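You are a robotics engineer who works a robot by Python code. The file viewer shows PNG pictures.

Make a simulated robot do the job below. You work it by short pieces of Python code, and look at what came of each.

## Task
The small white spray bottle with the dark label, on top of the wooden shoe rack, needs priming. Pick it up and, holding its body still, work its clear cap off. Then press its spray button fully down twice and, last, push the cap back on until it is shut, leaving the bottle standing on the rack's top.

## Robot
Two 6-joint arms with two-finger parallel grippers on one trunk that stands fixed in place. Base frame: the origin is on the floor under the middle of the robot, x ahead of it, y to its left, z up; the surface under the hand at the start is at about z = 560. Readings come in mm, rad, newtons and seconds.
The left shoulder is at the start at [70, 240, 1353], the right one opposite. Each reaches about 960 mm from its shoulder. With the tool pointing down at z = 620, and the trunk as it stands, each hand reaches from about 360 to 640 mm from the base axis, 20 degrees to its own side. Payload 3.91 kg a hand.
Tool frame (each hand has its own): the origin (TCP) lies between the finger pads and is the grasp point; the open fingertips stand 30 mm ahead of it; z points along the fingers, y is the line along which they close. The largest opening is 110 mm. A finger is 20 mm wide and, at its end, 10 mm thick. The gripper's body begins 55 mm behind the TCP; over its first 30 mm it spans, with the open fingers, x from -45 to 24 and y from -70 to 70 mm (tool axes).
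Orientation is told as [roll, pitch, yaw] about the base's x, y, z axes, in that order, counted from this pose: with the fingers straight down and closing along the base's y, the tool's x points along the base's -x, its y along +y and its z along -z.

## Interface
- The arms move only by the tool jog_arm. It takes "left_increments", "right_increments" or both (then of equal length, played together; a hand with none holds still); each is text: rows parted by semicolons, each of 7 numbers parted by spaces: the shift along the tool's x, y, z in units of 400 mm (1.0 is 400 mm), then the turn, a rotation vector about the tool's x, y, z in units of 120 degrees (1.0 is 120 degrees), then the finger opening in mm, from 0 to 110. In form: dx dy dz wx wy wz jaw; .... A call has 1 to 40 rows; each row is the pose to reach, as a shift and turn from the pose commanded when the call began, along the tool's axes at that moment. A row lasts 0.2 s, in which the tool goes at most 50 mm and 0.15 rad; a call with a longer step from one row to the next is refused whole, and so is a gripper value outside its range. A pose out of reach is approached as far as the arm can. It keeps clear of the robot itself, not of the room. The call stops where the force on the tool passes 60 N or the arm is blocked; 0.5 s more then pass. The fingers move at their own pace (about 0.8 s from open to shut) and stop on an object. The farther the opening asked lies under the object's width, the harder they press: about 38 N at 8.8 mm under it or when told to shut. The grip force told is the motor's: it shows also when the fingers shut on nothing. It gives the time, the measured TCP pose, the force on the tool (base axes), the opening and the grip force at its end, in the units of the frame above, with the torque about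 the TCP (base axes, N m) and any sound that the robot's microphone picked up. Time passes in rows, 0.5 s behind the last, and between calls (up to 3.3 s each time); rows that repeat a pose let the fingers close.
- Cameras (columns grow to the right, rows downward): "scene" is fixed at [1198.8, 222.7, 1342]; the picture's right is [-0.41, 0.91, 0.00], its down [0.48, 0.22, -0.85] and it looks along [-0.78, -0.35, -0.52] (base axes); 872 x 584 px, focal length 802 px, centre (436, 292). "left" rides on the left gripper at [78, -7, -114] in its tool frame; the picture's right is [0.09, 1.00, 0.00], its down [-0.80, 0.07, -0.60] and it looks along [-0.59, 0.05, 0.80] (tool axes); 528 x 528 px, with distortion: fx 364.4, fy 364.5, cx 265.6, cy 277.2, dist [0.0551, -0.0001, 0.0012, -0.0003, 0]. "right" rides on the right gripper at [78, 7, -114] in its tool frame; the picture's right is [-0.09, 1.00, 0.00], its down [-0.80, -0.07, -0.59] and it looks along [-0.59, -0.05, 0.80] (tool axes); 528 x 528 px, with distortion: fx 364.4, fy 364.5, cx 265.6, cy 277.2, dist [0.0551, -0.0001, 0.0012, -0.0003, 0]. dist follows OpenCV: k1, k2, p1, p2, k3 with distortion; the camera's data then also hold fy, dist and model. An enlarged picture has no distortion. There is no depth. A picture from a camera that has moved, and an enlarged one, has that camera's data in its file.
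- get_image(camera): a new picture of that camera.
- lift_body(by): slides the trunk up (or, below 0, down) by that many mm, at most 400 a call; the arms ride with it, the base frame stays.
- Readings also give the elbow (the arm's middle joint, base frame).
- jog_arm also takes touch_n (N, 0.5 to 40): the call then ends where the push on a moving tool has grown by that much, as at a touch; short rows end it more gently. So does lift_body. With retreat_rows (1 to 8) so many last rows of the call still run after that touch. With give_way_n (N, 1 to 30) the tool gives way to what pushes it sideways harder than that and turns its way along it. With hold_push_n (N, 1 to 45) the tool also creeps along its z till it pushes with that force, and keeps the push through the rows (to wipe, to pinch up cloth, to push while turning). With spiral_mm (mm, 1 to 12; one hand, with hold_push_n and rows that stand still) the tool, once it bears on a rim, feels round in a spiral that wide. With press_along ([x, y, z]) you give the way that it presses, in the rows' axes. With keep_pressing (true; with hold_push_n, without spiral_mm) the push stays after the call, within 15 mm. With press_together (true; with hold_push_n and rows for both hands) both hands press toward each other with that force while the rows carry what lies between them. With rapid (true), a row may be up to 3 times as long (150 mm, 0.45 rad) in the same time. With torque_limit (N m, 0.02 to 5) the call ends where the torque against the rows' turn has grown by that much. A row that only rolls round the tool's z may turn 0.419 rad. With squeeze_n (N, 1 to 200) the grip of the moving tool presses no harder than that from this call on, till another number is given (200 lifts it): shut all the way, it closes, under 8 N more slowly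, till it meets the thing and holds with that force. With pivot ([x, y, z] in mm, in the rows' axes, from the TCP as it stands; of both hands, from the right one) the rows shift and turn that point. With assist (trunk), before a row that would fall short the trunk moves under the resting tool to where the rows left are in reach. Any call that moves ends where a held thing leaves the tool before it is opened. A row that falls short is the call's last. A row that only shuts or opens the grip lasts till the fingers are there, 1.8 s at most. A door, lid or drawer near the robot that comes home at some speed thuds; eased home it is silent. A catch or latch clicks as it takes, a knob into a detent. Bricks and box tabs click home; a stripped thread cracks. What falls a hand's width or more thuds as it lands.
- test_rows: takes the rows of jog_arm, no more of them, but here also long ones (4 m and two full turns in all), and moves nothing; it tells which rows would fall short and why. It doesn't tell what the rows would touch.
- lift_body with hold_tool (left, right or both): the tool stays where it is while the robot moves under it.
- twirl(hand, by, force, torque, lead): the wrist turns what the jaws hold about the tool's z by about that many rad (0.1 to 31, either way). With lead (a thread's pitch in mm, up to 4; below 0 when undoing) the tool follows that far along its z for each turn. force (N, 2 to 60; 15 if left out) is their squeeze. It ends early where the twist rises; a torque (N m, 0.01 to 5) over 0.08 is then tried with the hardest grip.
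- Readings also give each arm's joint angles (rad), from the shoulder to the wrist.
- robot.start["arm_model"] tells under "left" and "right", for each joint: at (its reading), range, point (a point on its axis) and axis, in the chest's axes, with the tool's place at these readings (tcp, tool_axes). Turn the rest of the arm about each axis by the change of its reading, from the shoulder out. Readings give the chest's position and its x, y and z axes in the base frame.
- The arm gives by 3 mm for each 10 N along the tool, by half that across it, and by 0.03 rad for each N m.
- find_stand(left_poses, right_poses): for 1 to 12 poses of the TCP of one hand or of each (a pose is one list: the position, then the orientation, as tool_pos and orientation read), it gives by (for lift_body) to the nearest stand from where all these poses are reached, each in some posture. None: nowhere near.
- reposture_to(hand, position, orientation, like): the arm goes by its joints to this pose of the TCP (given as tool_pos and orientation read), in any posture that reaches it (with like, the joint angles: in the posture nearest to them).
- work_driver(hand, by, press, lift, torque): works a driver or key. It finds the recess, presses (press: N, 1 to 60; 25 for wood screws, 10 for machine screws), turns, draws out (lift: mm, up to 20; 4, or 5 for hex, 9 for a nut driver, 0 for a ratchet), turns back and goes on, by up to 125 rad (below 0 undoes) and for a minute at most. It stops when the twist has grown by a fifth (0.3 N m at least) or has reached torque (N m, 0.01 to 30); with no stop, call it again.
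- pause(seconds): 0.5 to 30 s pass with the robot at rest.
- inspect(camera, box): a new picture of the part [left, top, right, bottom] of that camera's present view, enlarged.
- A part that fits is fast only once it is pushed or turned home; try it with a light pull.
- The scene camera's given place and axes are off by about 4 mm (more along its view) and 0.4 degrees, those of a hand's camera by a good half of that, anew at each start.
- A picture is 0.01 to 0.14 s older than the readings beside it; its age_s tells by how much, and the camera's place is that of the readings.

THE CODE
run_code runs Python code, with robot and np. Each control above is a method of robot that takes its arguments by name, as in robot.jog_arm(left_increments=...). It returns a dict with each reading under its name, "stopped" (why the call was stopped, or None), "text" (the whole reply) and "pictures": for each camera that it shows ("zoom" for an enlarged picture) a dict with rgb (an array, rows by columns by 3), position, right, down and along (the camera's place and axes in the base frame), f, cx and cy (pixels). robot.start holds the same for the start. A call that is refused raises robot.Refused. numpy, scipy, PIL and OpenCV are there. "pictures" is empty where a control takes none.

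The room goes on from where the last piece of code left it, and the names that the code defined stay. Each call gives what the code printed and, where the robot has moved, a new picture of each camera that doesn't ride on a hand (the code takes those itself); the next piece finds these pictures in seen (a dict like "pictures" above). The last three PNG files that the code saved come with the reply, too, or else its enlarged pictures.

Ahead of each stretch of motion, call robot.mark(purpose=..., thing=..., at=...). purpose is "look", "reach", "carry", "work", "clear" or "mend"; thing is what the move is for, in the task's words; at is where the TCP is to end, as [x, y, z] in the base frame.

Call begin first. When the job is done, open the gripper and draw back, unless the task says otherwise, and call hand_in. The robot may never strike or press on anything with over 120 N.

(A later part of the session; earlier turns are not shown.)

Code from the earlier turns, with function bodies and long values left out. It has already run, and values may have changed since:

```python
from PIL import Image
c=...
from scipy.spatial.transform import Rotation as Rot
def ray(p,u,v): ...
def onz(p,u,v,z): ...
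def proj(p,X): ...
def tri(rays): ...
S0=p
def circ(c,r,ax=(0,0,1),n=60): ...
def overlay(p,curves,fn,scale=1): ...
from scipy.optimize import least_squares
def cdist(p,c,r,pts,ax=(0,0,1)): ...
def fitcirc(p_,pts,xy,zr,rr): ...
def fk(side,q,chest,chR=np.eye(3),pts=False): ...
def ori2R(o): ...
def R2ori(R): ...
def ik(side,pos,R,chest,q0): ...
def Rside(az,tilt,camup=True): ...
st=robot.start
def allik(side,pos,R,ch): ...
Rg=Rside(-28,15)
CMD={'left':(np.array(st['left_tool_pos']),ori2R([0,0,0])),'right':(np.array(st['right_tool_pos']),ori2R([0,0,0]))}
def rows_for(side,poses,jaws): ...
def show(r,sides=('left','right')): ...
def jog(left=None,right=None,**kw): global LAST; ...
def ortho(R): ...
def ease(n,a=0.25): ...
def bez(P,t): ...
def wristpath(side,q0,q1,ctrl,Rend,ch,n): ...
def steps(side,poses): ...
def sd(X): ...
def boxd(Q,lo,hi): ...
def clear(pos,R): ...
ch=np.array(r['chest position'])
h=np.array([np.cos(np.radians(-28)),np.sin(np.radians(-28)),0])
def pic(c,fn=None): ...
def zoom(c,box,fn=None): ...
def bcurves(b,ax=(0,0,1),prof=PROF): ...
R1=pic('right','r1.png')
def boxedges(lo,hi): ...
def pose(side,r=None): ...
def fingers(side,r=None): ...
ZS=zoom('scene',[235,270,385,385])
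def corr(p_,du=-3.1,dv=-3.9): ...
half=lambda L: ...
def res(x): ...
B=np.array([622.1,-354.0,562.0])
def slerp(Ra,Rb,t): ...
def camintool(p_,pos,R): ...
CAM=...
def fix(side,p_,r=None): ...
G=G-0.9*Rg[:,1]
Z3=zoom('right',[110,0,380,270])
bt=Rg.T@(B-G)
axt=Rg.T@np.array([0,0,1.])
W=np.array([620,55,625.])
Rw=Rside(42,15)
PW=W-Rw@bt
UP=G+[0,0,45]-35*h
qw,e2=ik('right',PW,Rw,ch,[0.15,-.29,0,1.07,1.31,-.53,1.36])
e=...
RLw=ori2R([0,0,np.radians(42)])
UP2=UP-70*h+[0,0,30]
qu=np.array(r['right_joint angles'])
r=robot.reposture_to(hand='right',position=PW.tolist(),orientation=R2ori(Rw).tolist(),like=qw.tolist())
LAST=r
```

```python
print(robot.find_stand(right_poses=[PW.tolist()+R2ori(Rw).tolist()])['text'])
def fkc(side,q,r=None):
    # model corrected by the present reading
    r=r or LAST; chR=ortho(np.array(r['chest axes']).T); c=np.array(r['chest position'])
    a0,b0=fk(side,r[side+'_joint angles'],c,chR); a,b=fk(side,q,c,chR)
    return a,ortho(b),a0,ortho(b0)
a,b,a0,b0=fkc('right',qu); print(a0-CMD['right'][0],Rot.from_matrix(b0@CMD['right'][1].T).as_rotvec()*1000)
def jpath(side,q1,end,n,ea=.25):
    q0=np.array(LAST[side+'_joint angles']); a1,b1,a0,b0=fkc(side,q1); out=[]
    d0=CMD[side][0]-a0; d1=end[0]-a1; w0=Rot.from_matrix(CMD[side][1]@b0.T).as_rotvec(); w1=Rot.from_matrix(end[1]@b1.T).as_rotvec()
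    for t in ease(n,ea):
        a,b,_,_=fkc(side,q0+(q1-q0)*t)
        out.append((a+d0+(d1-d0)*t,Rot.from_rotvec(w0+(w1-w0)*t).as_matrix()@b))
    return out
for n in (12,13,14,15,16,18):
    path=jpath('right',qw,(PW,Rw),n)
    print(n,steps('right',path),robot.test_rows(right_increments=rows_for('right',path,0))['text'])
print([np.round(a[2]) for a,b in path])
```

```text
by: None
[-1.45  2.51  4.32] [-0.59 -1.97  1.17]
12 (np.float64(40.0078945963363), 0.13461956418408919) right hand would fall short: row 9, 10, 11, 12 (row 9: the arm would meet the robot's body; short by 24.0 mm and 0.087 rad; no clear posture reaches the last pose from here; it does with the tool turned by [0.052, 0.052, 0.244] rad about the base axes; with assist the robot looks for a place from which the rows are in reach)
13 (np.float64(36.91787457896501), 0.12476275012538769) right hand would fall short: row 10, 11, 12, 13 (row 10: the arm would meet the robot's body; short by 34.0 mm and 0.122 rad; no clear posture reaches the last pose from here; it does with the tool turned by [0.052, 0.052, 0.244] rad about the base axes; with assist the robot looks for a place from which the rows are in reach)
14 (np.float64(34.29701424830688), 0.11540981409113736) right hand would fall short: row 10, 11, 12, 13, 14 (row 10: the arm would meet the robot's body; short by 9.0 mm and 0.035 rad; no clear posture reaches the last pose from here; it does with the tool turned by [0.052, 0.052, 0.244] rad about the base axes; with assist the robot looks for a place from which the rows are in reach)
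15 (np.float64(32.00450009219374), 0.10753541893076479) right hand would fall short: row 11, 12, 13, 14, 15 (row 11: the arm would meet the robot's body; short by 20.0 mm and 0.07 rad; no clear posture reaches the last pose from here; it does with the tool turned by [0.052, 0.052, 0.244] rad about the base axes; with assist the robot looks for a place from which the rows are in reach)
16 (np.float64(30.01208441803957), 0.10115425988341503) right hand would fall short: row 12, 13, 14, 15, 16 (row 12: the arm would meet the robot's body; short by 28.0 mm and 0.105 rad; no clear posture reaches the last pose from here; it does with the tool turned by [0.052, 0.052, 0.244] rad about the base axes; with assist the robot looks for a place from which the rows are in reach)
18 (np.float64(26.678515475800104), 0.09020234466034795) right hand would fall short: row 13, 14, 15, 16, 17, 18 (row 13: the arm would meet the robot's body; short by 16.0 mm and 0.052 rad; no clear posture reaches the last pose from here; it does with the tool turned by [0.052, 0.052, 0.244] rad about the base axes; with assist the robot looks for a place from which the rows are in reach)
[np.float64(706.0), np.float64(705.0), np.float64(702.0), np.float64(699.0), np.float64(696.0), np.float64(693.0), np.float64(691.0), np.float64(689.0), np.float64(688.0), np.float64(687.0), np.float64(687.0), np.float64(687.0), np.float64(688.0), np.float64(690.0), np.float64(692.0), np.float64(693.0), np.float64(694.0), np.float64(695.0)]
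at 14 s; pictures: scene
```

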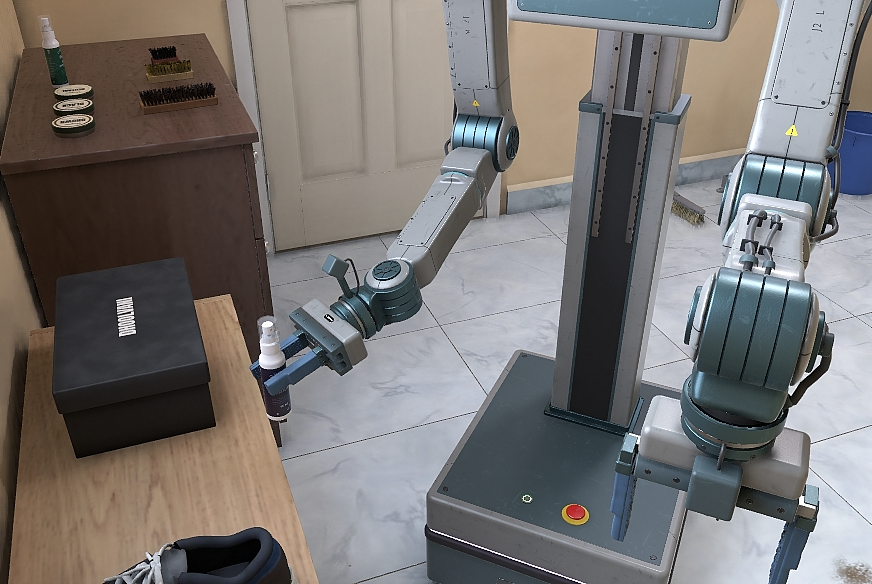

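```python
def line(side,p1,R1_,n,ea=.3):
    p0,R0_=CMD[side]; return [(p0+(p1-p0)*t,slerp(R0_,R1_,t)) for t in ease(n,ea)]
for Wc in ([620,55,625],[660,55,625],[660,80,625],[690,70,630],[690,100,640],[660,110,625]):
    Wc=np.array(Wc,float); print(Wc,sd(Wc))
    for aw in (45,60):
        Rw_=Rside(aw,15); P_=Wc-Rw_@bt; q_,e=ik('right',P_,Rw_,ch,qw)
        path=jpath('right',q_,(P_,Rw_),16)
        print('  R',aw,q_,round(e,1),robot.test_rows(right_increments=rows_for('right',path,0))['text'][:130])
    for hh in (150,200):
        Rl=ori2R([0,0,np.radians(50)])
        print('  L',hh,ik('left',Wc+[0,0,hh],Rl,ch,st['left_joint angles'])[0],robot.test_rows(left_increments=rows_for('left',line('left',Wc+[0,0,hh],Rl,10),50))['text'][:130])
```

```text
[620.  55. 625.] [[ 477.3  -197.99  625.  ]]
  R 45 [ 0.16 -0.27  0.    1.07  1.29 -0.62  1.38] 0.0 right hand would fall short: row 12, 13, 14, 15, 16 (row 12: the arm would meet the robot's body; short by 10.0 mm and 0.035 rad; 
  R 60 [ 0.26 -0.21  0.    0.96  1.3  -0.88  1.35] 0.0 every row is in reach
  L 150 [ 0.47 -0.34  0.    1.23 -0.31 -1.72  0.99] left hand would fall short: row 8, 9, 10 (row 8: the arm would meet the robot's body; short by 26.0 mm and 0.105 rad; no clear pos
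  L 200 [ 0.5  -0.37  0.    1.33 -0.33 -1.84  0.96] left hand would fall short: row 8, 9, 10 (row 8: the arm would meet the robot's body; short by 27.0 mm and 0.105 rad; no clear pos
[660.  55. 625.] [[ 505.58 -169.71  625.  ]]
  R 45 [ 0.28 -0.25  0.    0.91  1.37 -0.6   1.32] 0.0 right hand would fall short: row 13, 14, 15, 16 (row 13: the arm would meet the robot's body; short by 17.0 mm and 0.07 rad; no cl
  R 60 [ 0.39 -0.19  0.    0.77  1.37 -0.86  1.27] 0.0 every row is in reach
  L 150 [ 0.59 -0.31  0.    1.05 -0.26 -1.66  1.03] left hand would fall short: row 9, 10 (row 9: the arm would meet the robot's body; short by 7.0 mm and 0.035 rad; the last pose is
  L 200 [ 0.61 -0.33  0.    1.16 -0.28 -1.79  1.01] left hand would fall short: row 9, 10 (row 9: the arm would meet the robot's body; short by 13.0 mm and 0.052 rad; the last pose i
[660.  80. 625.] [[ 523.26 -187.38  625.  ]]
  R 45 [ 0.3  -0.29  0.    0.87  1.38 -0.57  1.29] 0.0 right hand would fall short: row 11, 12, 13, 14, 15, 16 (row 11: the arm would meet the robot's body; short by 6.0 mm and 0.017 ra
  R 60 [ 0.41 -0.22  0.    0.73  1.36 -0.83  1.25] 0.0 right hand would fall short: row 14, 15, 16 (row 14: the arm would meet the robot's body; short by 7.0 mm and 0.035 rad; the last 
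  L 150 [ 0.58 -0.27  0.    1.08 -0.23 -1.68  1.  ] every row is in reach
  L 200 [ 0.6  -0.29  0.    1.19 -0.25 -1.8   0.98] every row is in reach
[690.  70. 630.] [[ 537.4 -159.1  630. ]]
  R 45 [ 0.38 -0.26  0.    0.77  1.44 -0.57  1.26] 0.0 right hand would fall short: row 12, 13, 14, 15, 16 (row 12: the arm would meet the robot's body; short by 11.0 mm and 0.035 rad; 
  R 60 [ 0.52 -0.2   0.    0.58  1.44 -0.82  1.19] 0.0 every row is in reach
  L 150 [ 0.68 -0.27  0.    0.92 -0.21 -1.63  1.03] every row is in reach
  L 200 [ 0.69 -0.28  0.    1.04 -0.22 -1.75  1.02] every row is in reach
[690. 100. 640.] [[ 558.61 -180.31  640.  ]]
  R 45 [ 0.39 -0.3   0.    0.77  1.39 -0.54  1.27] 0.0 right hand would fall short: row 11, 12, 13, 14, 15, 16 (row 11: the arm would meet the robot's body; short by 33.0 mm and 0.105 r
  R 60 [ 0.52 -0.24  0.    0.59  1.4  -0.79  1.21] 0.0 every row is in reach
  L 150 [ 0.67 -0.23  0.    0.99 -0.18 -1.67  1.  ] every row is in reach
  L 200 [ 0.68 -0.24  0.    1.1  -0.19 -1.8   0.98] every row is in reach
[660. 110. 625.] [[ 544.47 -208.6   625.  ]]
  R 45 [ 0.32 -0.33  0.    0.81  1.4  -0.53  1.23] 0.0 right hand would fall short: row 10, 11, 12, 13, 14, 15, 16 (row 10: the arm would meet the robot's body; short by 15.0 mm and 0.0
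  R 60 [ 0.44 -0.26  0.    0.67  1.37 -0.79  1.21] 0.0 right hand would fall short: row 12, 13, 14, 15, 16 (row 12: the arm would meet the robot's body; short by 22.0 mm and 0.087 rad; 
  L 150 [ 0.57 -0.22  0.    1.12 -0.19 -1.7   0.97] every row is in reach
  L 200 [ 0.59 -0.24  0.    1.22 -0.21 -1.82  0.96] every row is in reach
at 14 s; pictures: scene
```

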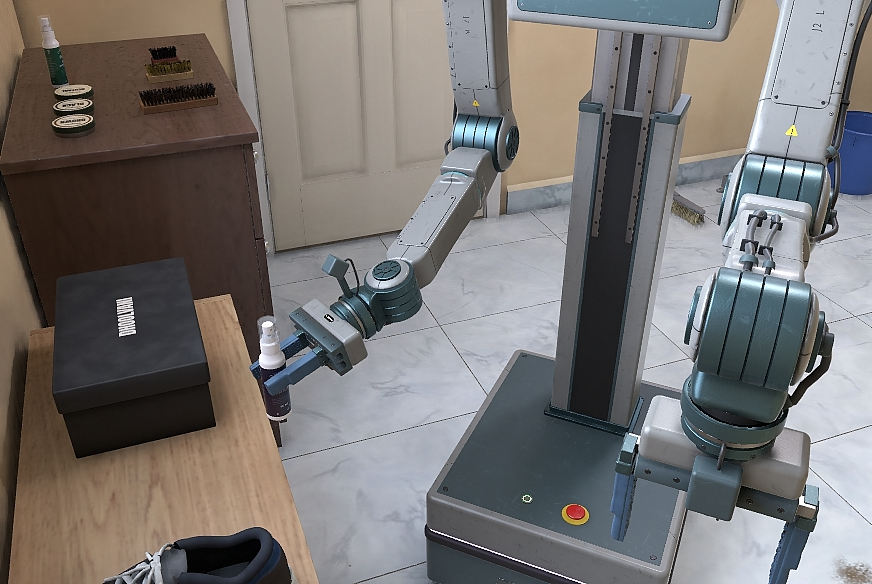

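```python
W=np.array([688,80,648.]); Rw=Rside(60,15); PW=W-Rw@bt; qw,e=ik('right',PW,Rw,ch,qw); print(qw,e)
path=jpath('right',qw,(PW,Rw),16)
print(robot.test_rows(right_increments=rows_for('right',path,0))['text'])
for a,b in path: print(sd(a+b@bt),round(np.degrees(np.arccos(min(1,(b@axt)[2]))),1),clear(a,b))
Rl=ori2R([0,0,np.radians(60)])
for hh in (145,200):
    for off in (-25,0,25):
        P_=W+[0,0,hh]+off*Rl[:,1]
        print('  L',hh,off,ik('left',P_,Rl,ch,st['left_joint angles'])[0],robot.test_rows(left_increments=rows_for('left',line('left',P_,Rl,10),50))['text'][:130])
```

```text
[ 0.48 -0.22  0.    0.7   1.35 -0.83  1.3 ] 2.8140807211336954e-13
every row is in reach
[[167.69  -7.52 635.35]] 0.1 {'box': 58, 'rack': 128, 'shoe': 90, 'bottle': 64}
[[185.3   -6.91 631.89]] 0.3 {'box': 74, 'rack': 123, 'shoe': 74, 'bottle': 49}
[[212.55  -7.06 627.04]] 0.7 {'box': 100, 'rack': 116, 'shoe': 53, 'bottle': 36}
[[248.71  -9.34 621.59]] 1.1 {'box': 129, 'rack': 109, 'shoe': 43, 'bottle': 35}
[[286.46 -14.38 617.16]] 1.4 {'box': 151, 'rack': 104, 'shoe': 25, 'bottle': 65}
[[323.24 -22.07 614.16]] 1.7 {'box': 172, 'rack': 100, 'shoe': 24, 'bottle': 98}
[[358.67 -32.34 612.67]] 1.8 {'box': 192, 'rack': 99, 'shoe': 0, 'bottle': 117}
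[[392.37 -45.08 612.71]] 1.8 {'box': 210, 'rack': 99, 'shoe': 0, 'bottle': 137}
[[423.96 -60.11 614.31]] 1.8 {'box': 207, 'rack': 101, 'shoe': 8, 'bottle': 150}
[[453.08 -77.23 617.45]] 1.7 {'box': 209, 'rack': 105, 'shoe': 25, 'bottle': 170}
[[479.41 -96.17 622.13]] 1.4 {'box': 217, 'rack': 112, 'shoe': 45, 'bottle': 164}
[[ 502.65 -116.63  628.31]] 1.1 {'box': 230, 'rack': 121, 'shoe': 62, 'bottle': 159}
[[ 521.46 -136.97  635.46]] 0.7 {'box': 246, 'rack': 132, 'shoe': 73, 'bottle': 160}
[[ 533.47 -152.67  641.63]] 0.4 {'box': 260, 'rack': 141, 'shoe': 80, 'bottle': 166}
[[ 540.26 -162.94  645.96]] 0.1 {'box': 270, 'rack': 148, 'shoe': 85, 'bottle': 171}
[[ 543.06 -167.58  648.  ]] 0.0 {'box': 275, 'rack': 151, 'shoe': 86, 'bottle': 174}
  L 145 -25 [ 0.75 -0.26  0.    0.84 -0.19 -1.61  1.22] every row is in reach
  L 145 0 [ 0.67 -0.26  0.    0.98 -0.2  -1.67  1.19] every row is in reach
  L 145 25 [ 0.6  -0.25  0.    1.11 -0.21 -1.72  1.16] every row is in reach
  L 200 -25 [ 0.76 -0.28  0.    0.97 -0.2  -1.75  1.21] every row is in reach
  L 200 0 [ 0.69 -0.27  0.    1.1  -0.22 -1.81  1.17] every row is in reach
  L 200 25 [ 0.62 -0.27  0.    1.22 -0.23 -1.86  1.14] every row is in reach
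at 14 s; pictures: scene
```

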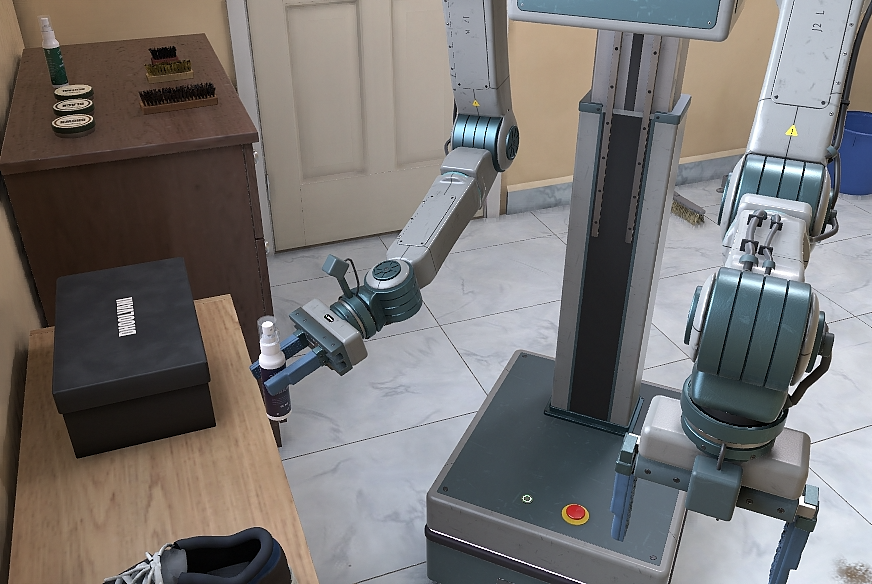

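```python
HP=np.array([[x,y,z_] for x in(-10,10) for y in(-30,0,30) for z_ in (30,0,-55)]+[[x,y,z_] for x in(-28,28) for y in(-72,0,72) for z_ in (-55,-110)]+[[-45,y,z_] for y in(-22,22) for z_ in (-55,-100)]+[[x,y,z_] for x in(-55,55) for y in(-55,55) for z_ in(-140,-190,-240)]+[list(bt+k*axt+[0,y,z_]) for k in (0,30) for y in(-17,17) for z_ in (-17,17)])
def jpath(side,q1,end,n,ea=.25,bump=np.zeros(7)):
    q0=np.array(LAST[side+'_joint angles']); a1,b1,a0,b0=fkc(side,q1); out=[]
    d0=CMD[side][0]-a0; d1=end[0]-a1; w0=Rot.from_matrix(CMD[side][1]@b0.T).as_rotvec(); w1=Rot.from_matrix(end[1]@b1.T).as_rotvec()
    for t in ease(n,ea):
        a,b,_,_=fkc(side,q0+(q1-q0)*t+4*t*(1-t)*np.array(bump))
        out.append((a+d0+(d1-d0)*t,Rot.from_rotvec(w0+(w1-w0)*t).as_matrix()@b))
    return out
BUMP=[-.07,0,0,.2,.1,0,-.1]
path=jpath('right',qw,(PW,Rw),18,bump=BUMP)
for a,b in path: print(sd(a+b@bt),round(np.degrees(np.arccos(min(1,(b@axt)[2]))),1),clear(a,b))
HOV=W+[0,0,205]
pl=[CMD['left']]*6+line('left',HOV,Rl,12); jl=[110]*6+list(np.linspace(105,46,12))
print(steps('right',path),steps('left',pl))
t=robot.test_rows(right_increments=rows_for('right',path,0),left_increments=rows_for('left',pl,jl))['text']; print(t)
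if 'short' not in t and min(clear(a,b)['shoe'] for a,b in path)>25:
    robot.mark(purpose='carry',thing='small white spray bottle',at=PW.tolist())
    r=jog(left=(pl,jl),right=(path,0))
    print(PW,R2ori(Rw),HOV)
    pr,Rr=pose('right'); Wm=pr+Rr@bt; axm=Rr@axt; print(Wm,axm)
    c=proj(corr(S0),Wm+[0,0,130])[0]; print(c)
    ZS=zoom('scene',[c[0]-120,c[1]-80,c[0]+120,c[1]+80]); overlay(corr(ZS),bcurves(Wm,axm)+fingers('right')+fingers('left'),'a.png')
    R5=pic('right'); overlay(fix('right',R5),bcurves(Wm,axm)+fingers('right'),'b.png',2)
    L1=pic('left'); overlay(fix('left',L1),fingers('left')+bcurves(Wm,axm),'c.png',2)
```

```text
[[165.91  -7.64 638.98]] 0.2 {'box': 91, 'rack': 75, 'shoe': 123, 'bottle': 58}
[[179.21  -7.07 643.16]] 0.6 {'box': 103, 'rack': 79, 'shoe': 111, 'bottle': 54}
[[199.61  -6.61 649.31]] 1.3 {'box': 114, 'rack': 85, 'shoe': 94, 'bottle': 54}
[[227.08  -6.83 656.98]] 2.2 {'box': 120, 'rack': 93, 'shoe': 72, 'bottle': 58}
[[258.92  -8.43 664.77]] 3.4 {'box': 135, 'rack': 101, 'shoe': 42, 'bottle': 75}
[[290.71 -11.63 671.17]] 4.6 {'box': 156, 'rack': 108, 'shoe': 25, 'bottle': 101}
[[322.31 -16.59 675.99]] 5.7 {'box': 174, 'rack': 114, 'shoe': 8, 'bottle': 101}
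[[353.6  -23.48 679.11]] 6.6 {'box': 191, 'rack': 117, 'shoe': 16, 'bottle': 111}
[[384.36 -32.5  680.44]] 7.3 {'box': 205, 'rack': 119, 'shoe': 26, 'bottle': 130}
[[414.27 -43.83 679.99]] 7.7 {'box': 206, 'rack': 120, 'shoe': 37, 'bottle': 143}
[[442.89 -57.63 677.8 ]] 7.7 {'box': 205, 'rack': 122, 'shoe': 51, 'bottle': 159}
[[469.65 -74.03 674.02]] 7.3 {'box': 210, 'rack': 125, 'shoe': 68, 'bottle': 164}
[[493.87 -93.08 668.85]] 6.4 {'box': 220, 'rack': 130, 'shoe': 74, 'bottle': 158}
[[ 514.65 -114.7   662.61]] 5.0 {'box': 234, 'rack': 140, 'shoe': 79, 'bottle': 156}
[[ 529.1  -135.22  656.7 ]] 3.3 {'box': 249, 'rack': 152, 'shoe': 86, 'bottle': 160}
[[ 537.38 -151.46  652.21]] 1.7 {'box': 262, 'rack': 159, 'shoe': 88, 'bottle': 166}
[[ 541.51 -162.43  649.31]] 0.6 {'box': 271, 'rack': 159, 'shoe': 87, 'bottle': 171}
[[ 543.06 -167.58  648.  ]] 0.0 {'box': 275, 'rack': 159, 'shoe': 86, 'bottle': 174}
(np.float64(31.493755240019727), 0.12206603261150396) (np.float64(18.311308886148073), 0.11696662904744355)
every row is in reach
at 14 s; pictures: scene
```

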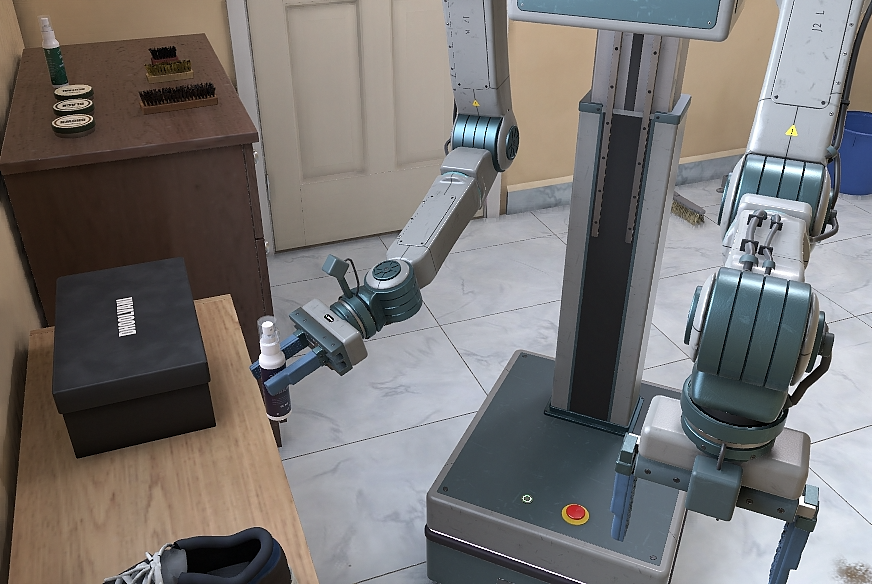

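```python
BUMP=[-.15,0,0,.25,.12,0,-.14]
path=jpath('right',qw,(PW,Rw),18,bump=BUMP)
pl=[CMD['left']]*6+[(bez([CMD['left'][0],(CMD['left'][0]+HOV)/2+[0,0,25],HOV],t),slerp(CMD['left'][1],Rl,t)) for t in ease(12,.3)]
for (a,b),(c,d) in zip(path,pl): print(sd(a+b@bt),round(np.degrees(np.arccos(min(1,(b@axt)[2]))),1),clear(a,b),'gap',c+30*d[:,2]-(a+b@(bt+149*axt)))
print(steps('right',path),steps('left',pl))
t=robot.test_rows(right_increments=rows_for('right',path,0),left_increments=rows_for('left',pl,jl))['text']; print(t)
if 'short' not in t and min(clear(a,b)['shoe'] for a,b in path)>25:
    robot.mark(purpose='carry',thing='small white spray bottle',at=PW.tolist())
    r=jog(left=(pl,jl),right=(path,0))
    print(PW,R2ori(Rw),HOV)
    pr,Rr=pose('right'); Wm=pr+Rr@bt; axm=Rr@axt; print(Wm,axm)
    c=proj(corr(S0),Wm+[0,0,130])[0]; print(c)
    ZS=zoom('scene',[c[0]-120,c[1]-80,c[0]+120,c[1]+80]); overlay(corr(ZS),bcurves(Wm,axm)+fingers('right')+fingers('left'),'a.png')
    R5=pic('right'); overlay(fix('right',R5),bcurves(Wm,axm)+fingers('right'),'b.png',2)
    L1=pic('left'); overlay(fix('left',L1),fingers('left')+bcurves(Wm,axm),'c.png',2)
```

```text
[[164.27  -9.09 638.3 ]] 0.1 {'box': 90, 'rack': 74, 'shoe': 124, 'bottle': 59} gap [191.96 539.54  41.8 ]
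[[174.2  -11.45 641.03]] 0.3 {'box': 100, 'rack': 77, 'shoe': 115, 'bottle': 59} gap [186.92 530.42  39.07]
[[189.84 -15.02 645.02]] 0.7 {'box': 117, 'rack': 81, 'shoe': 102, 'bottle': 61} gap [179.14 516.06  35.09]
[[211.67 -19.81 649.89]] 1.4 {'box': 124, 'rack': 86, 'shoe': 87, 'bottle': 66} gap [168.56 496.07  30.25]
[[238.1  -25.53 654.64]] 2.4 {'box': 134, 'rack': 91, 'shoe': 69, 'bottle': 79} gap [156.13 471.97  25.59]
[[265.71 -31.65 658.28]] 3.5 {'box': 149, 'rack': 96, 'shoe': 54, 'bottle': 99} gap [143.52 446.93  22.1 ]
[[294.4  -38.43 660.69]] 4.5 {'box': 168, 'rack': 99, 'shoe': 39, 'bottle': 118} gap [129.88 417.1   20.92]
[[324.04 -46.12 661.86]] 5.5 {'box': 184, 'rack': 102, 'shoe': 37, 'bottle': 120} gap [115.   381.43  22.13]
[[354.43 -55.   661.83]] 6.3 {'box': 200, 'rack': 105, 'shoe': 47, 'bottle': 131} gap [ 98.97 339.97  25.1 ]
[[385.27 -65.33 660.73]] 6.8 {'box': 211, 'rack': 108, 'shoe': 57, 'bottle': 149} gap [ 82.19 293.92  28.75]
[[416.1  -77.33 658.76]] 7.0 {'box': 209, 'rack': 112, 'shoe': 70, 'bottle': 159} gap [ 65.71 246.93  31.97]
[[446.28 -91.21 656.19]] 6.8 {'box': 208, 'rack': 118, 'shoe': 72, 'bottle': 175} gap [ 49.88 199.4   34.41]
[[ 475.03 -107.08  653.37]] 6.1 {'box': 215, 'rack': 127, 'shoe': 75, 'bottle': 170} gap [ 35.1  151.58  35.71]
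[[ 501.27 -124.87  650.72]] 4.8 {'box': 228, 'rack': 139, 'shoe': 81, 'bottle': 161} gap [ 21.87 103.92  35.49]
[[ 520.98 -141.6   648.96]] 3.2 {'box': 245, 'rack': 153, 'shoe': 88, 'bottle': 161} gap [11.62 61.18 33.22]
[[ 533.38 -154.71  648.17]] 1.7 {'box': 260, 'rack': 157, 'shoe': 89, 'bottle': 166} gap [ 5.05 29.29 30.05]
[[ 540.25 -163.49  647.98]] 0.6 {'box': 270, 'rack': 159, 'shoe': 87, 'bottle': 171} gap [ 1.44  9.04 27.36]
[[ 543.06 -167.58  648.  ]] 0.0 {'box': 275, 'rack': 159, 'shoe': 86, 'bottle': 174} gap [ 0. -0. 26.]
(np.float64(32.15375544798862), 0.12255261264106485) (np.float64(18.476300692787053), 0.11696662904744355)
every row is in reach
t 18.6 stopped: None chest [4.5, -0.4, 1263.1]
  left pos [687.5, 81.7, 852.3] ori [0.006, -0.003, 1.042] F [0.0, 0.8, -0.7] M [-0.01, 0.0, 0.01] w 46.3 ff 0.1 q [0.686, -0.278, 0.0, 1.134, -0.225, -1.833, 1.162]
  right pos [685.9, 73.1, 719.7] ori [0.012, 1.307, -2.086] F [-0.1, -0.3, -0.7] M [0.02, 0.0, 0.0] w 31.8 ff 37.9 q [0.463, -0.225, 0.0, 0.733, 1.323, -0.829, 1.318]
  | left joints allow a turn about the tool's z of: [4.189, -1.745]
  | right joints allow a turn about the tool's z of: [1.571, -4.189]
[684.14  73.31 718.07] [ 0.    1.31 -2.09] [688.  80. 853.]
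[689.9   79.55 649.61] [-0.  0.  1.]
[517.74 510.02]
Traceback (most recent call last):
  File "code22", line 14, in <module>
    ZS=zoom('scene',[c[0]-120,c[1]-80,c[0]+120,c[1]+80]); overlay(corr(ZS),bcurves(Wm,axm)+fingers('right')+fingers('left'),'a.png')
  File "code9", line 13, in zoom
    p_=robot.inspect(camera=c,box=[int(round(x)) for x in box])['pictures']['zoom']
       ~~~~~~~~~~~~~^^^^^^^^^^^^^^^^^^^^^^^^^^^^^^^^^^^^^^^^^^^
Refused: 590 is not a number from 0 to 584
at 19 s; pictures: scene
```

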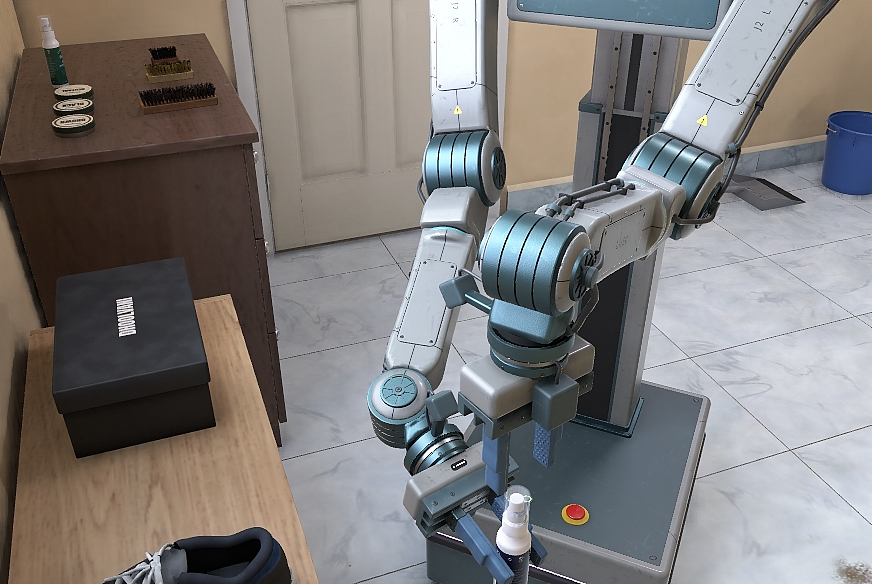

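```python
SB=[398,424,638,584]
ZS=zoom('scene',SB); overlay(corr(ZS),bcurves(Wm,axm)+fingers('right')+fingers('left'),'a.png')
R5=pic('right'); overlay(fix('right',R5),bcurves(Wm,axm)+fingers('right'),'b.png',2)
L1=pic('left'); overlay(fix('left',L1),fingers('left')+bcurves(Wm,axm),'c.png',2)
print(CAM['left'],camintool(L1,*pose('left')),camintool(R5,*pose('right')))
```

```text
[array([  78.82,   -7.15, -113.26]), array([[ 0.09, -0.8 , -0.59],
       [ 1.  ,  0.07,  0.05],
       [ 0.  , -0.6 ,  0.8 ]])] (array([  77.49,   -7.03, -114.88]), array([[ 0.09, -0.8 , -0.59],
       [ 1.  ,  0.07,  0.05],
       [ 0.  , -0.59,  0.8 ]])) (array([  77.04,    8.14, -115.08]), array([[-0.09, -0.8 , -0.59],
       [ 1.  , -0.07, -0.05],
       [ 0.  , -0.6 ,  0.8 ]]))
at 19 s; pictures: a.png, b.png, c.png
```

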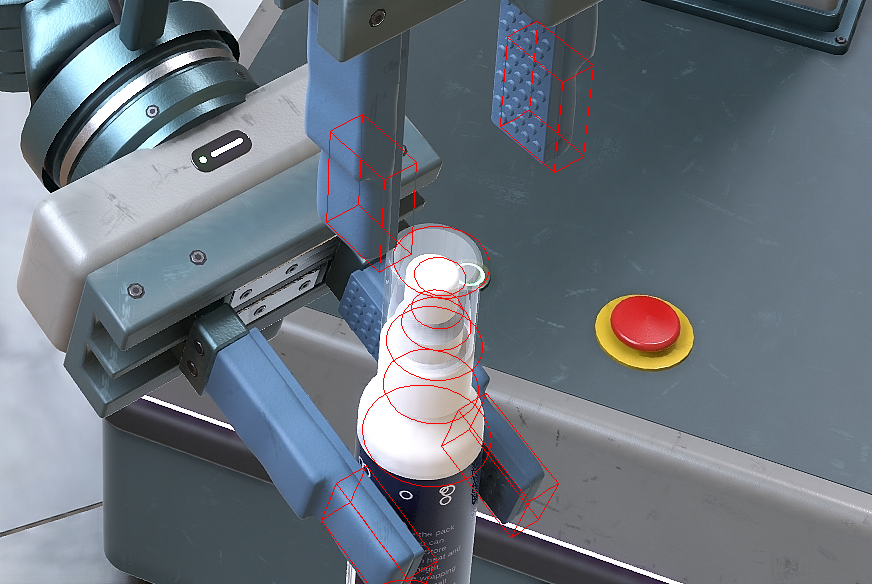

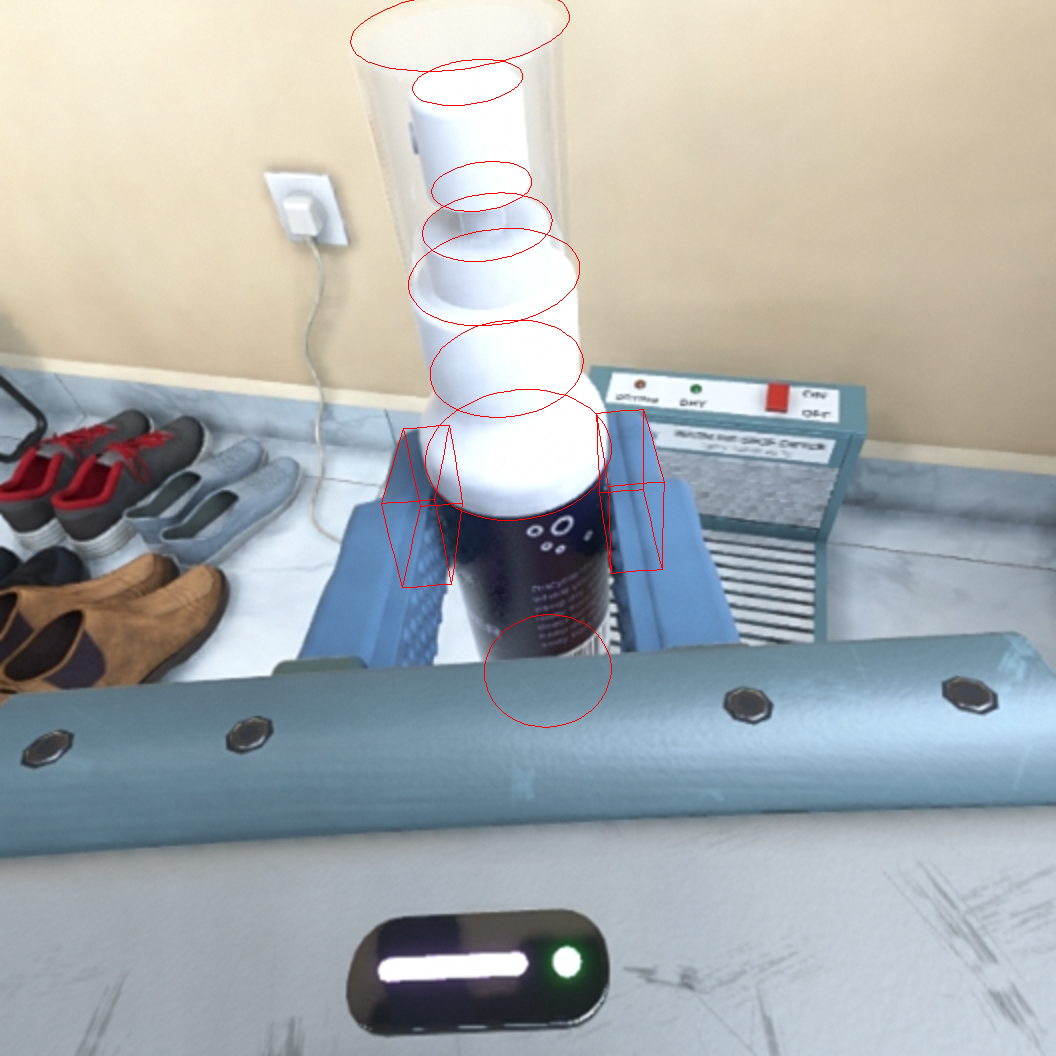

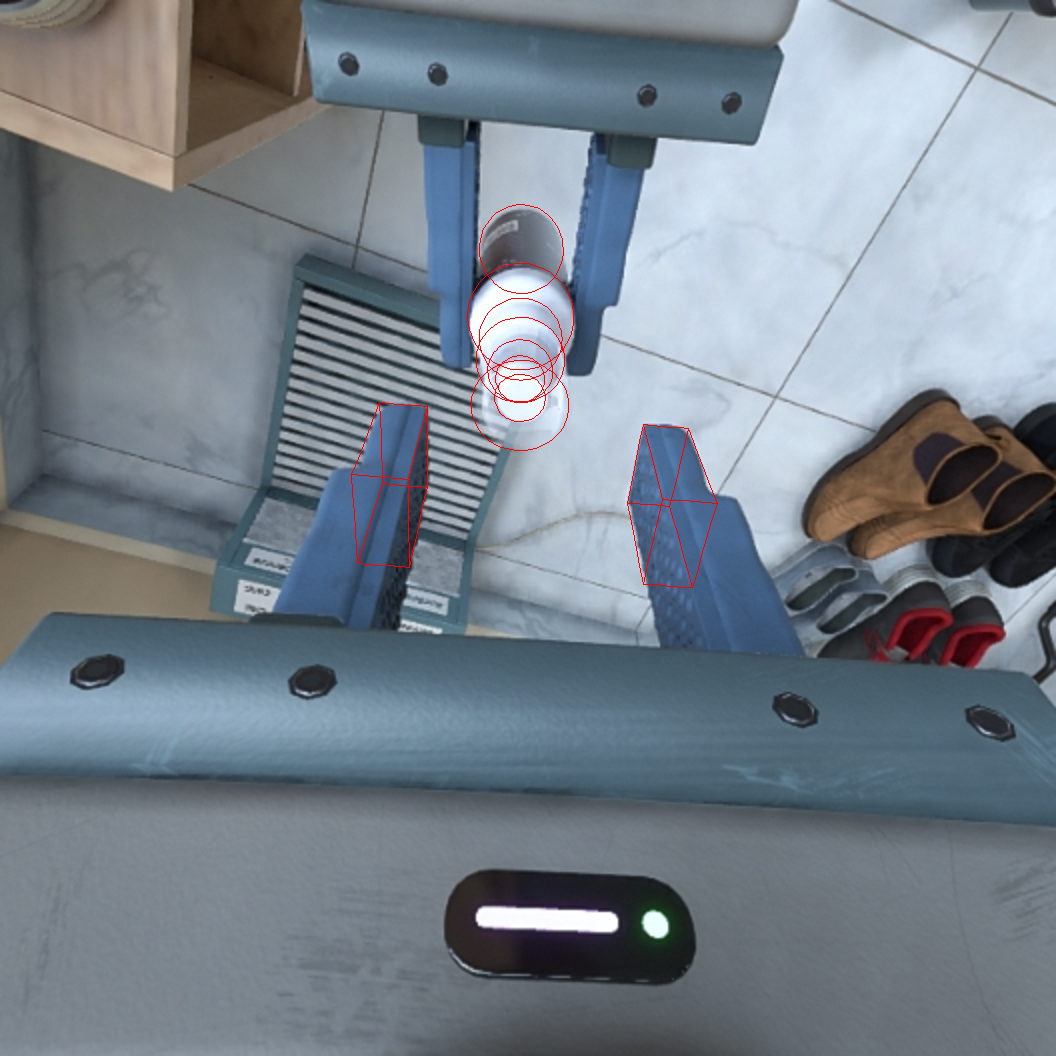

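```python
def sync(side): CMD[side]=pose(side)
sync('left');sync('right')
def Ralong(ax,yaw):
    z_=-np.array(ax); y=np.array([-np.sin(yaw),np.cos(yaw),0]); y-=z_*(y@z_); y/=np.linalg.norm(y); return np.stack([np.cross(y,z_),y,z_],1)
print(axm*1000)
Rc=Ralong(axm,np.radians(60)); PC=Wm+152.5*axm
p0=CMD['left'][0]
pl=[(bez([p0,PC+28*axm,PC],t),slerp(CMD['left'][1],Rc,t)) for t in ease(7,.35)]
t=robot.test_rows(left_increments=rows_for('left',pl,36))['text']; print(t)
def look(tag=''):
    global ZS,ZRr,ZL,Wm,axm
    pr,Rr=pose('right'); Wm=pr+Rr@bt; axm=Rr@axt
    ZS=zoom('scene',[440,470,600,578],'a.png')
    ZRr=zoom('right',[110,0,380,270]); Image.fromarray(ZRr['rgb']).resize((1056,1056),Image.BICUBIC).save('b.png')
    ZL=zoom('left',[170,130,360,320]); Image.fromarray(ZL['rgb']).resize((1056,1056),Image.BICUBIC).save('c.png')
    pl_,Rl_=pose('left'); print('bottle base in left tool',Rl_.T@(Wm-pl_),'collar top',Rl_.T@(Wm+119.7*axm-pl_),'axis',1000*Rl_.T@axm)
if 'short' not in t:
    robot.mark(purpose='reach',thing='clear cap',at=PC.tolist())
    r=jog(left=(pl,list(np.linspace(45,35,7))))
    look()
```

```text
[ -1.71   3.28 999.99]
every row is in reach
t 20.7 stopped: None chest [4.5, -0.4, 1263.1]
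  left pos [689.6, 78.0, 802.1] ori [-0.009, 0.003, 1.051] F [0.5, 0.8, 0.0] M [-0.01, -0.02, 0.01] w 34.0 ff 0.1 q [0.667, -0.265, 0.0, 1.03, -0.204, -1.702, 1.189]
  right pos [685.9, 73.1, 719.6] ori [0.01, 1.307, -2.086] F [-0.1, 0.4, -1.4] M [0.0, 0.01, 0.0] w 31.8 ff 38.5 q [0.463, -0.225, 0.0, 0.733, 1.323, -0.829, 1.318]
  | left joints allow a turn about the tool's z of: [4.189, -1.745]
bottle base in left tool [ -1.95   1.93 152.57] collar top [-1.83  1.16 32.87] axis [   1.     -6.4  -999.98]
at 21 s; pictures: scene, a.png, b.png, c.png
```

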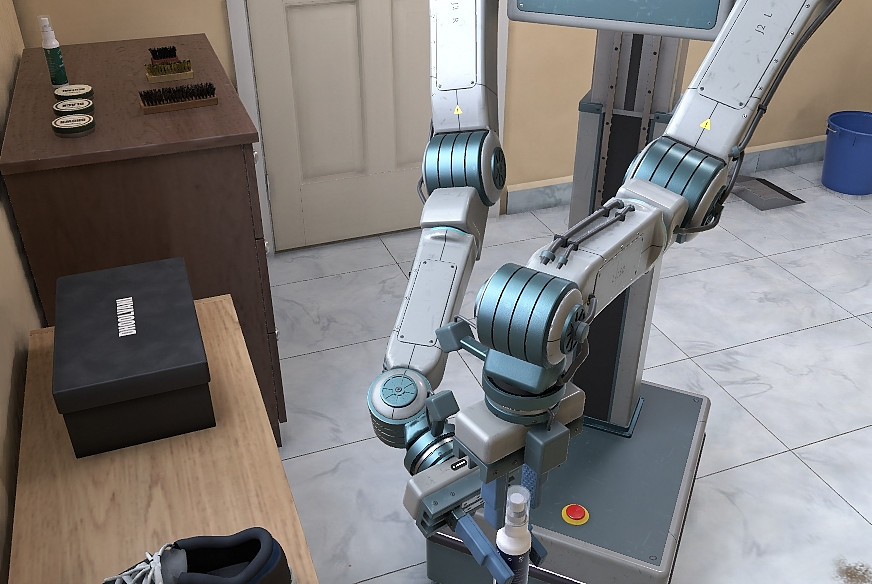

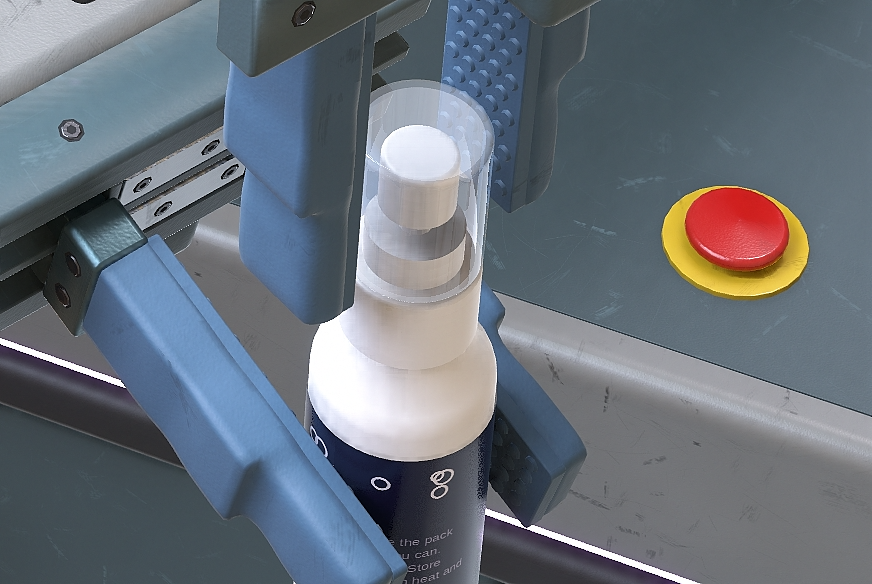

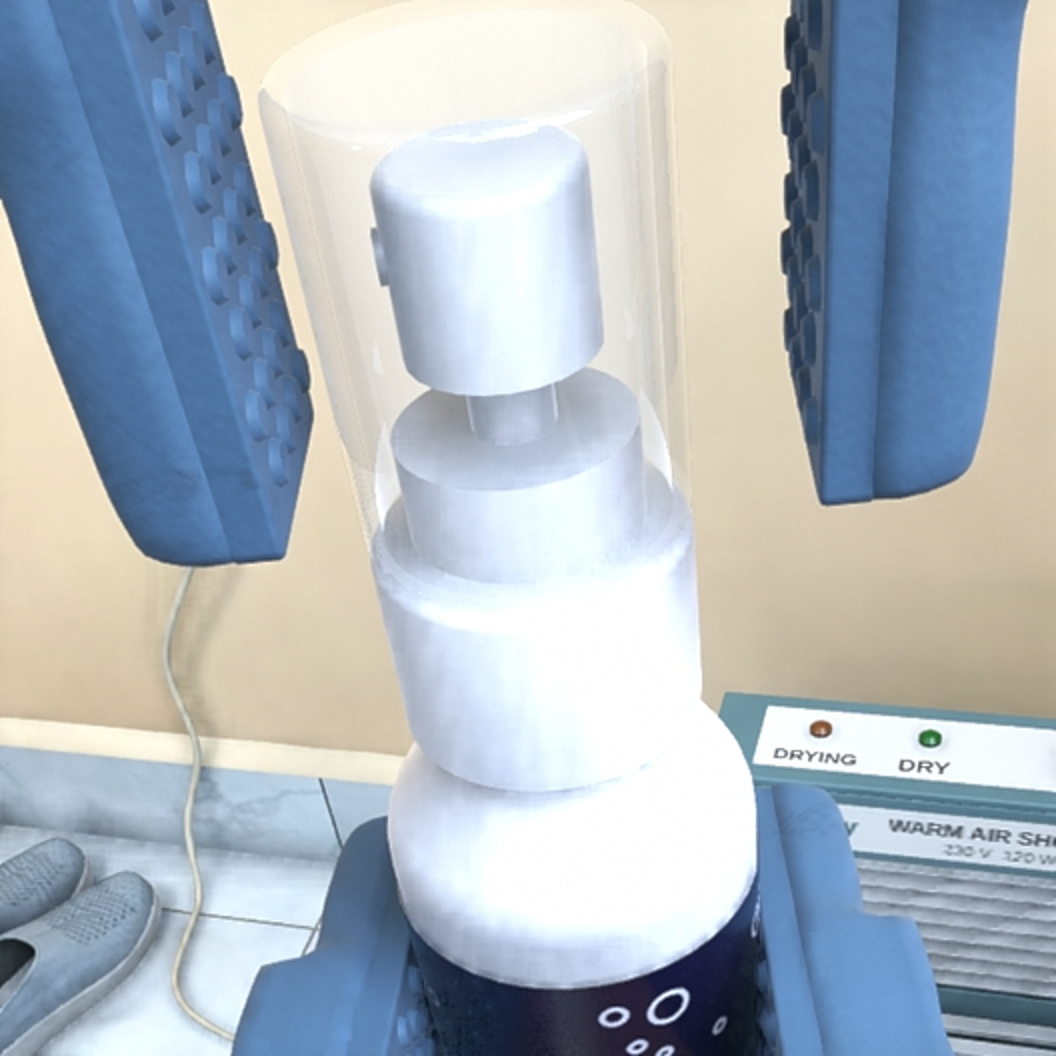

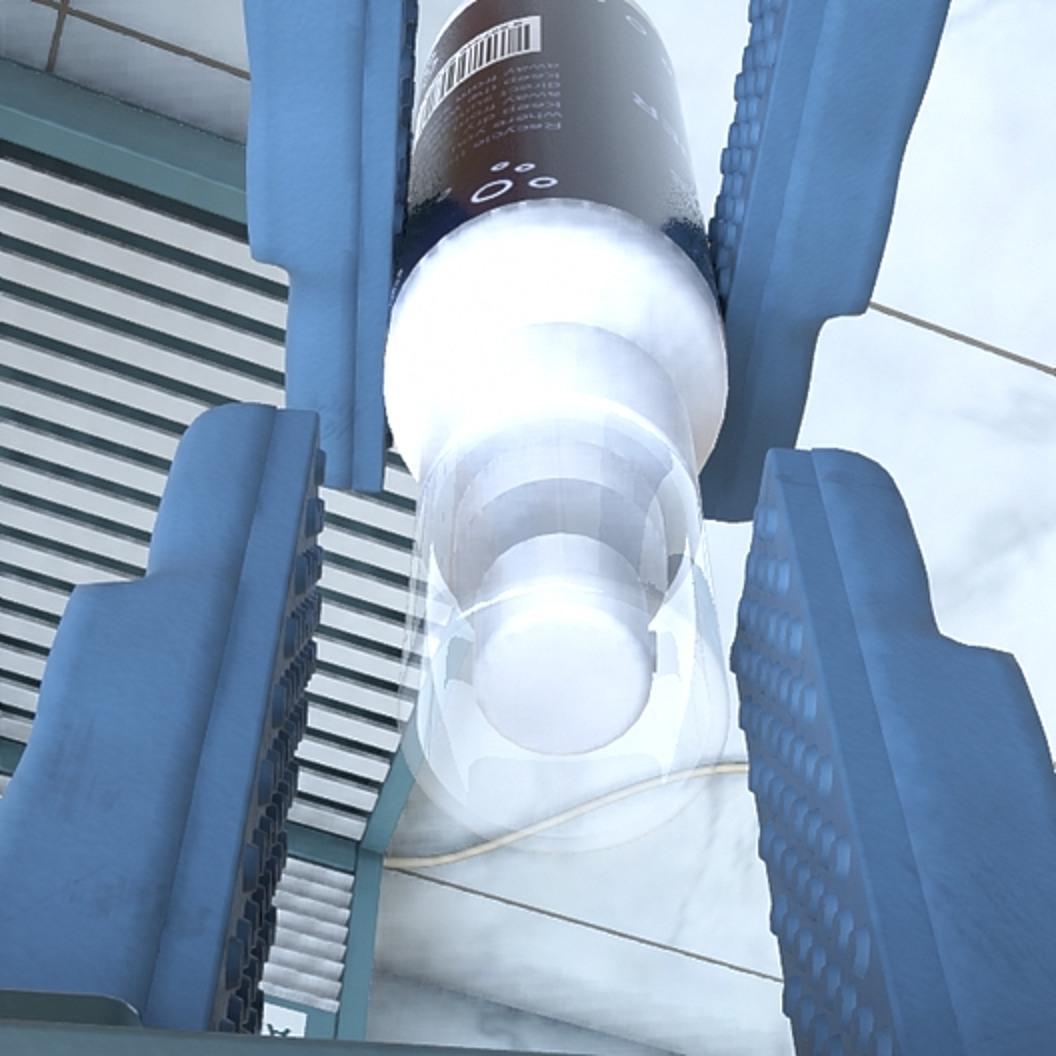

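```python
ZRf=fix('right',ZRr); ZLf=fix('left',ZL)
# bottle in the right camera (same as picture b before)
ob={'necktop':(126.4,8.68,half([(391,440),(420,474),(490,490),(580,475),(630,440),(641,410)])),
'neckbot':(119.7,8.68,half([(415,545),(455,573),(520,583),(590,567),(640,522)])),
'colbot':(103.5,11.95,half([(420,742),(470,778),(550,791),(640,770),(695,720)])),
'btnbot':(132.0,6.75,half([(405,367),(440,389),(490,396),(560,382),(600,350)])),
'labtop':(85.5,16.7,half([(405,897),(470,962),(570,989),(680,960),(745,895)]))}
pr,Rr=pose('right')
def res(x):
    out=[]
    for k,(hh,rr,pts) in ob.items():
        c=Wm+x+hh*axm
        out+=[np.linalg.norm(onz(ZRf,u,v,c[2])[:2]-c[:2])-rr for u,v in pts]
    return out+list(0.1*x)
s=least_squares(res,np.zeros(3)); print('bottle shift seen by right cam (left axes)',Rc.T@s.x,np.std(s.fun))
dB=s.x
pl_,Rl_=pose('left'); w=LAST['left_grip_width']/2
def res(x):
    out=[]
    for X,uv in (([10,w+x[3],30],(285,558)),([-10,w+x[3],30],(313,412)),([10,-w-x[3],30],(821,503))):
        out+=list(proj(ZRf,pl_+Rl_@(np.array(X)+x[:3]))[0]-half([uv])[0])
    out+=list(proj(ZLf,Wm+dB+142.3*axm-Rl_@x[:3])[0]-half([(563,672)])[0])
    return out
s=least_squares(res,np.zeros(4)); print(s.x,s.fun)
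print('collar top in left tool',Rl_.T@(Wm+dB+119.7*axm-pl_)-s.x[:3],'cap mid',Rl_.T@(Wm+dB+135*axm-pl_)-s.x[:3])
overlay(ZLf,bcurves(Wm+dB-Rl_@s.x[:3],axm)+fingers('left'),'c.png',2)
overlay(ZRf,bcurves(Wm+dB,axm)+[f+Rl_@s.x[:3] for f in fingers('left')],'b.png',2)
overlay(corr(ZS,-4.5,-6),bcurves(Wm+dB,axm)+[f+Rl_@s.x[:3] for f in fingers('left')],'a.png',1)
```

```text
bottle shift seen by right cam (left axes) [-1.21  0.33  0.44] 0.25435720927852834
[-2.71 -0.62 -1.22  1.07] [ 0.29  0.04  0.79 -0.86  1.1   0.72 -2.25 -0.37]
collar top in left tool [-0.34  2.11 34.52] cap mid [-0.32  2.01 19.23]
at 21 s; pictures: c.png, b.png, a.png
```

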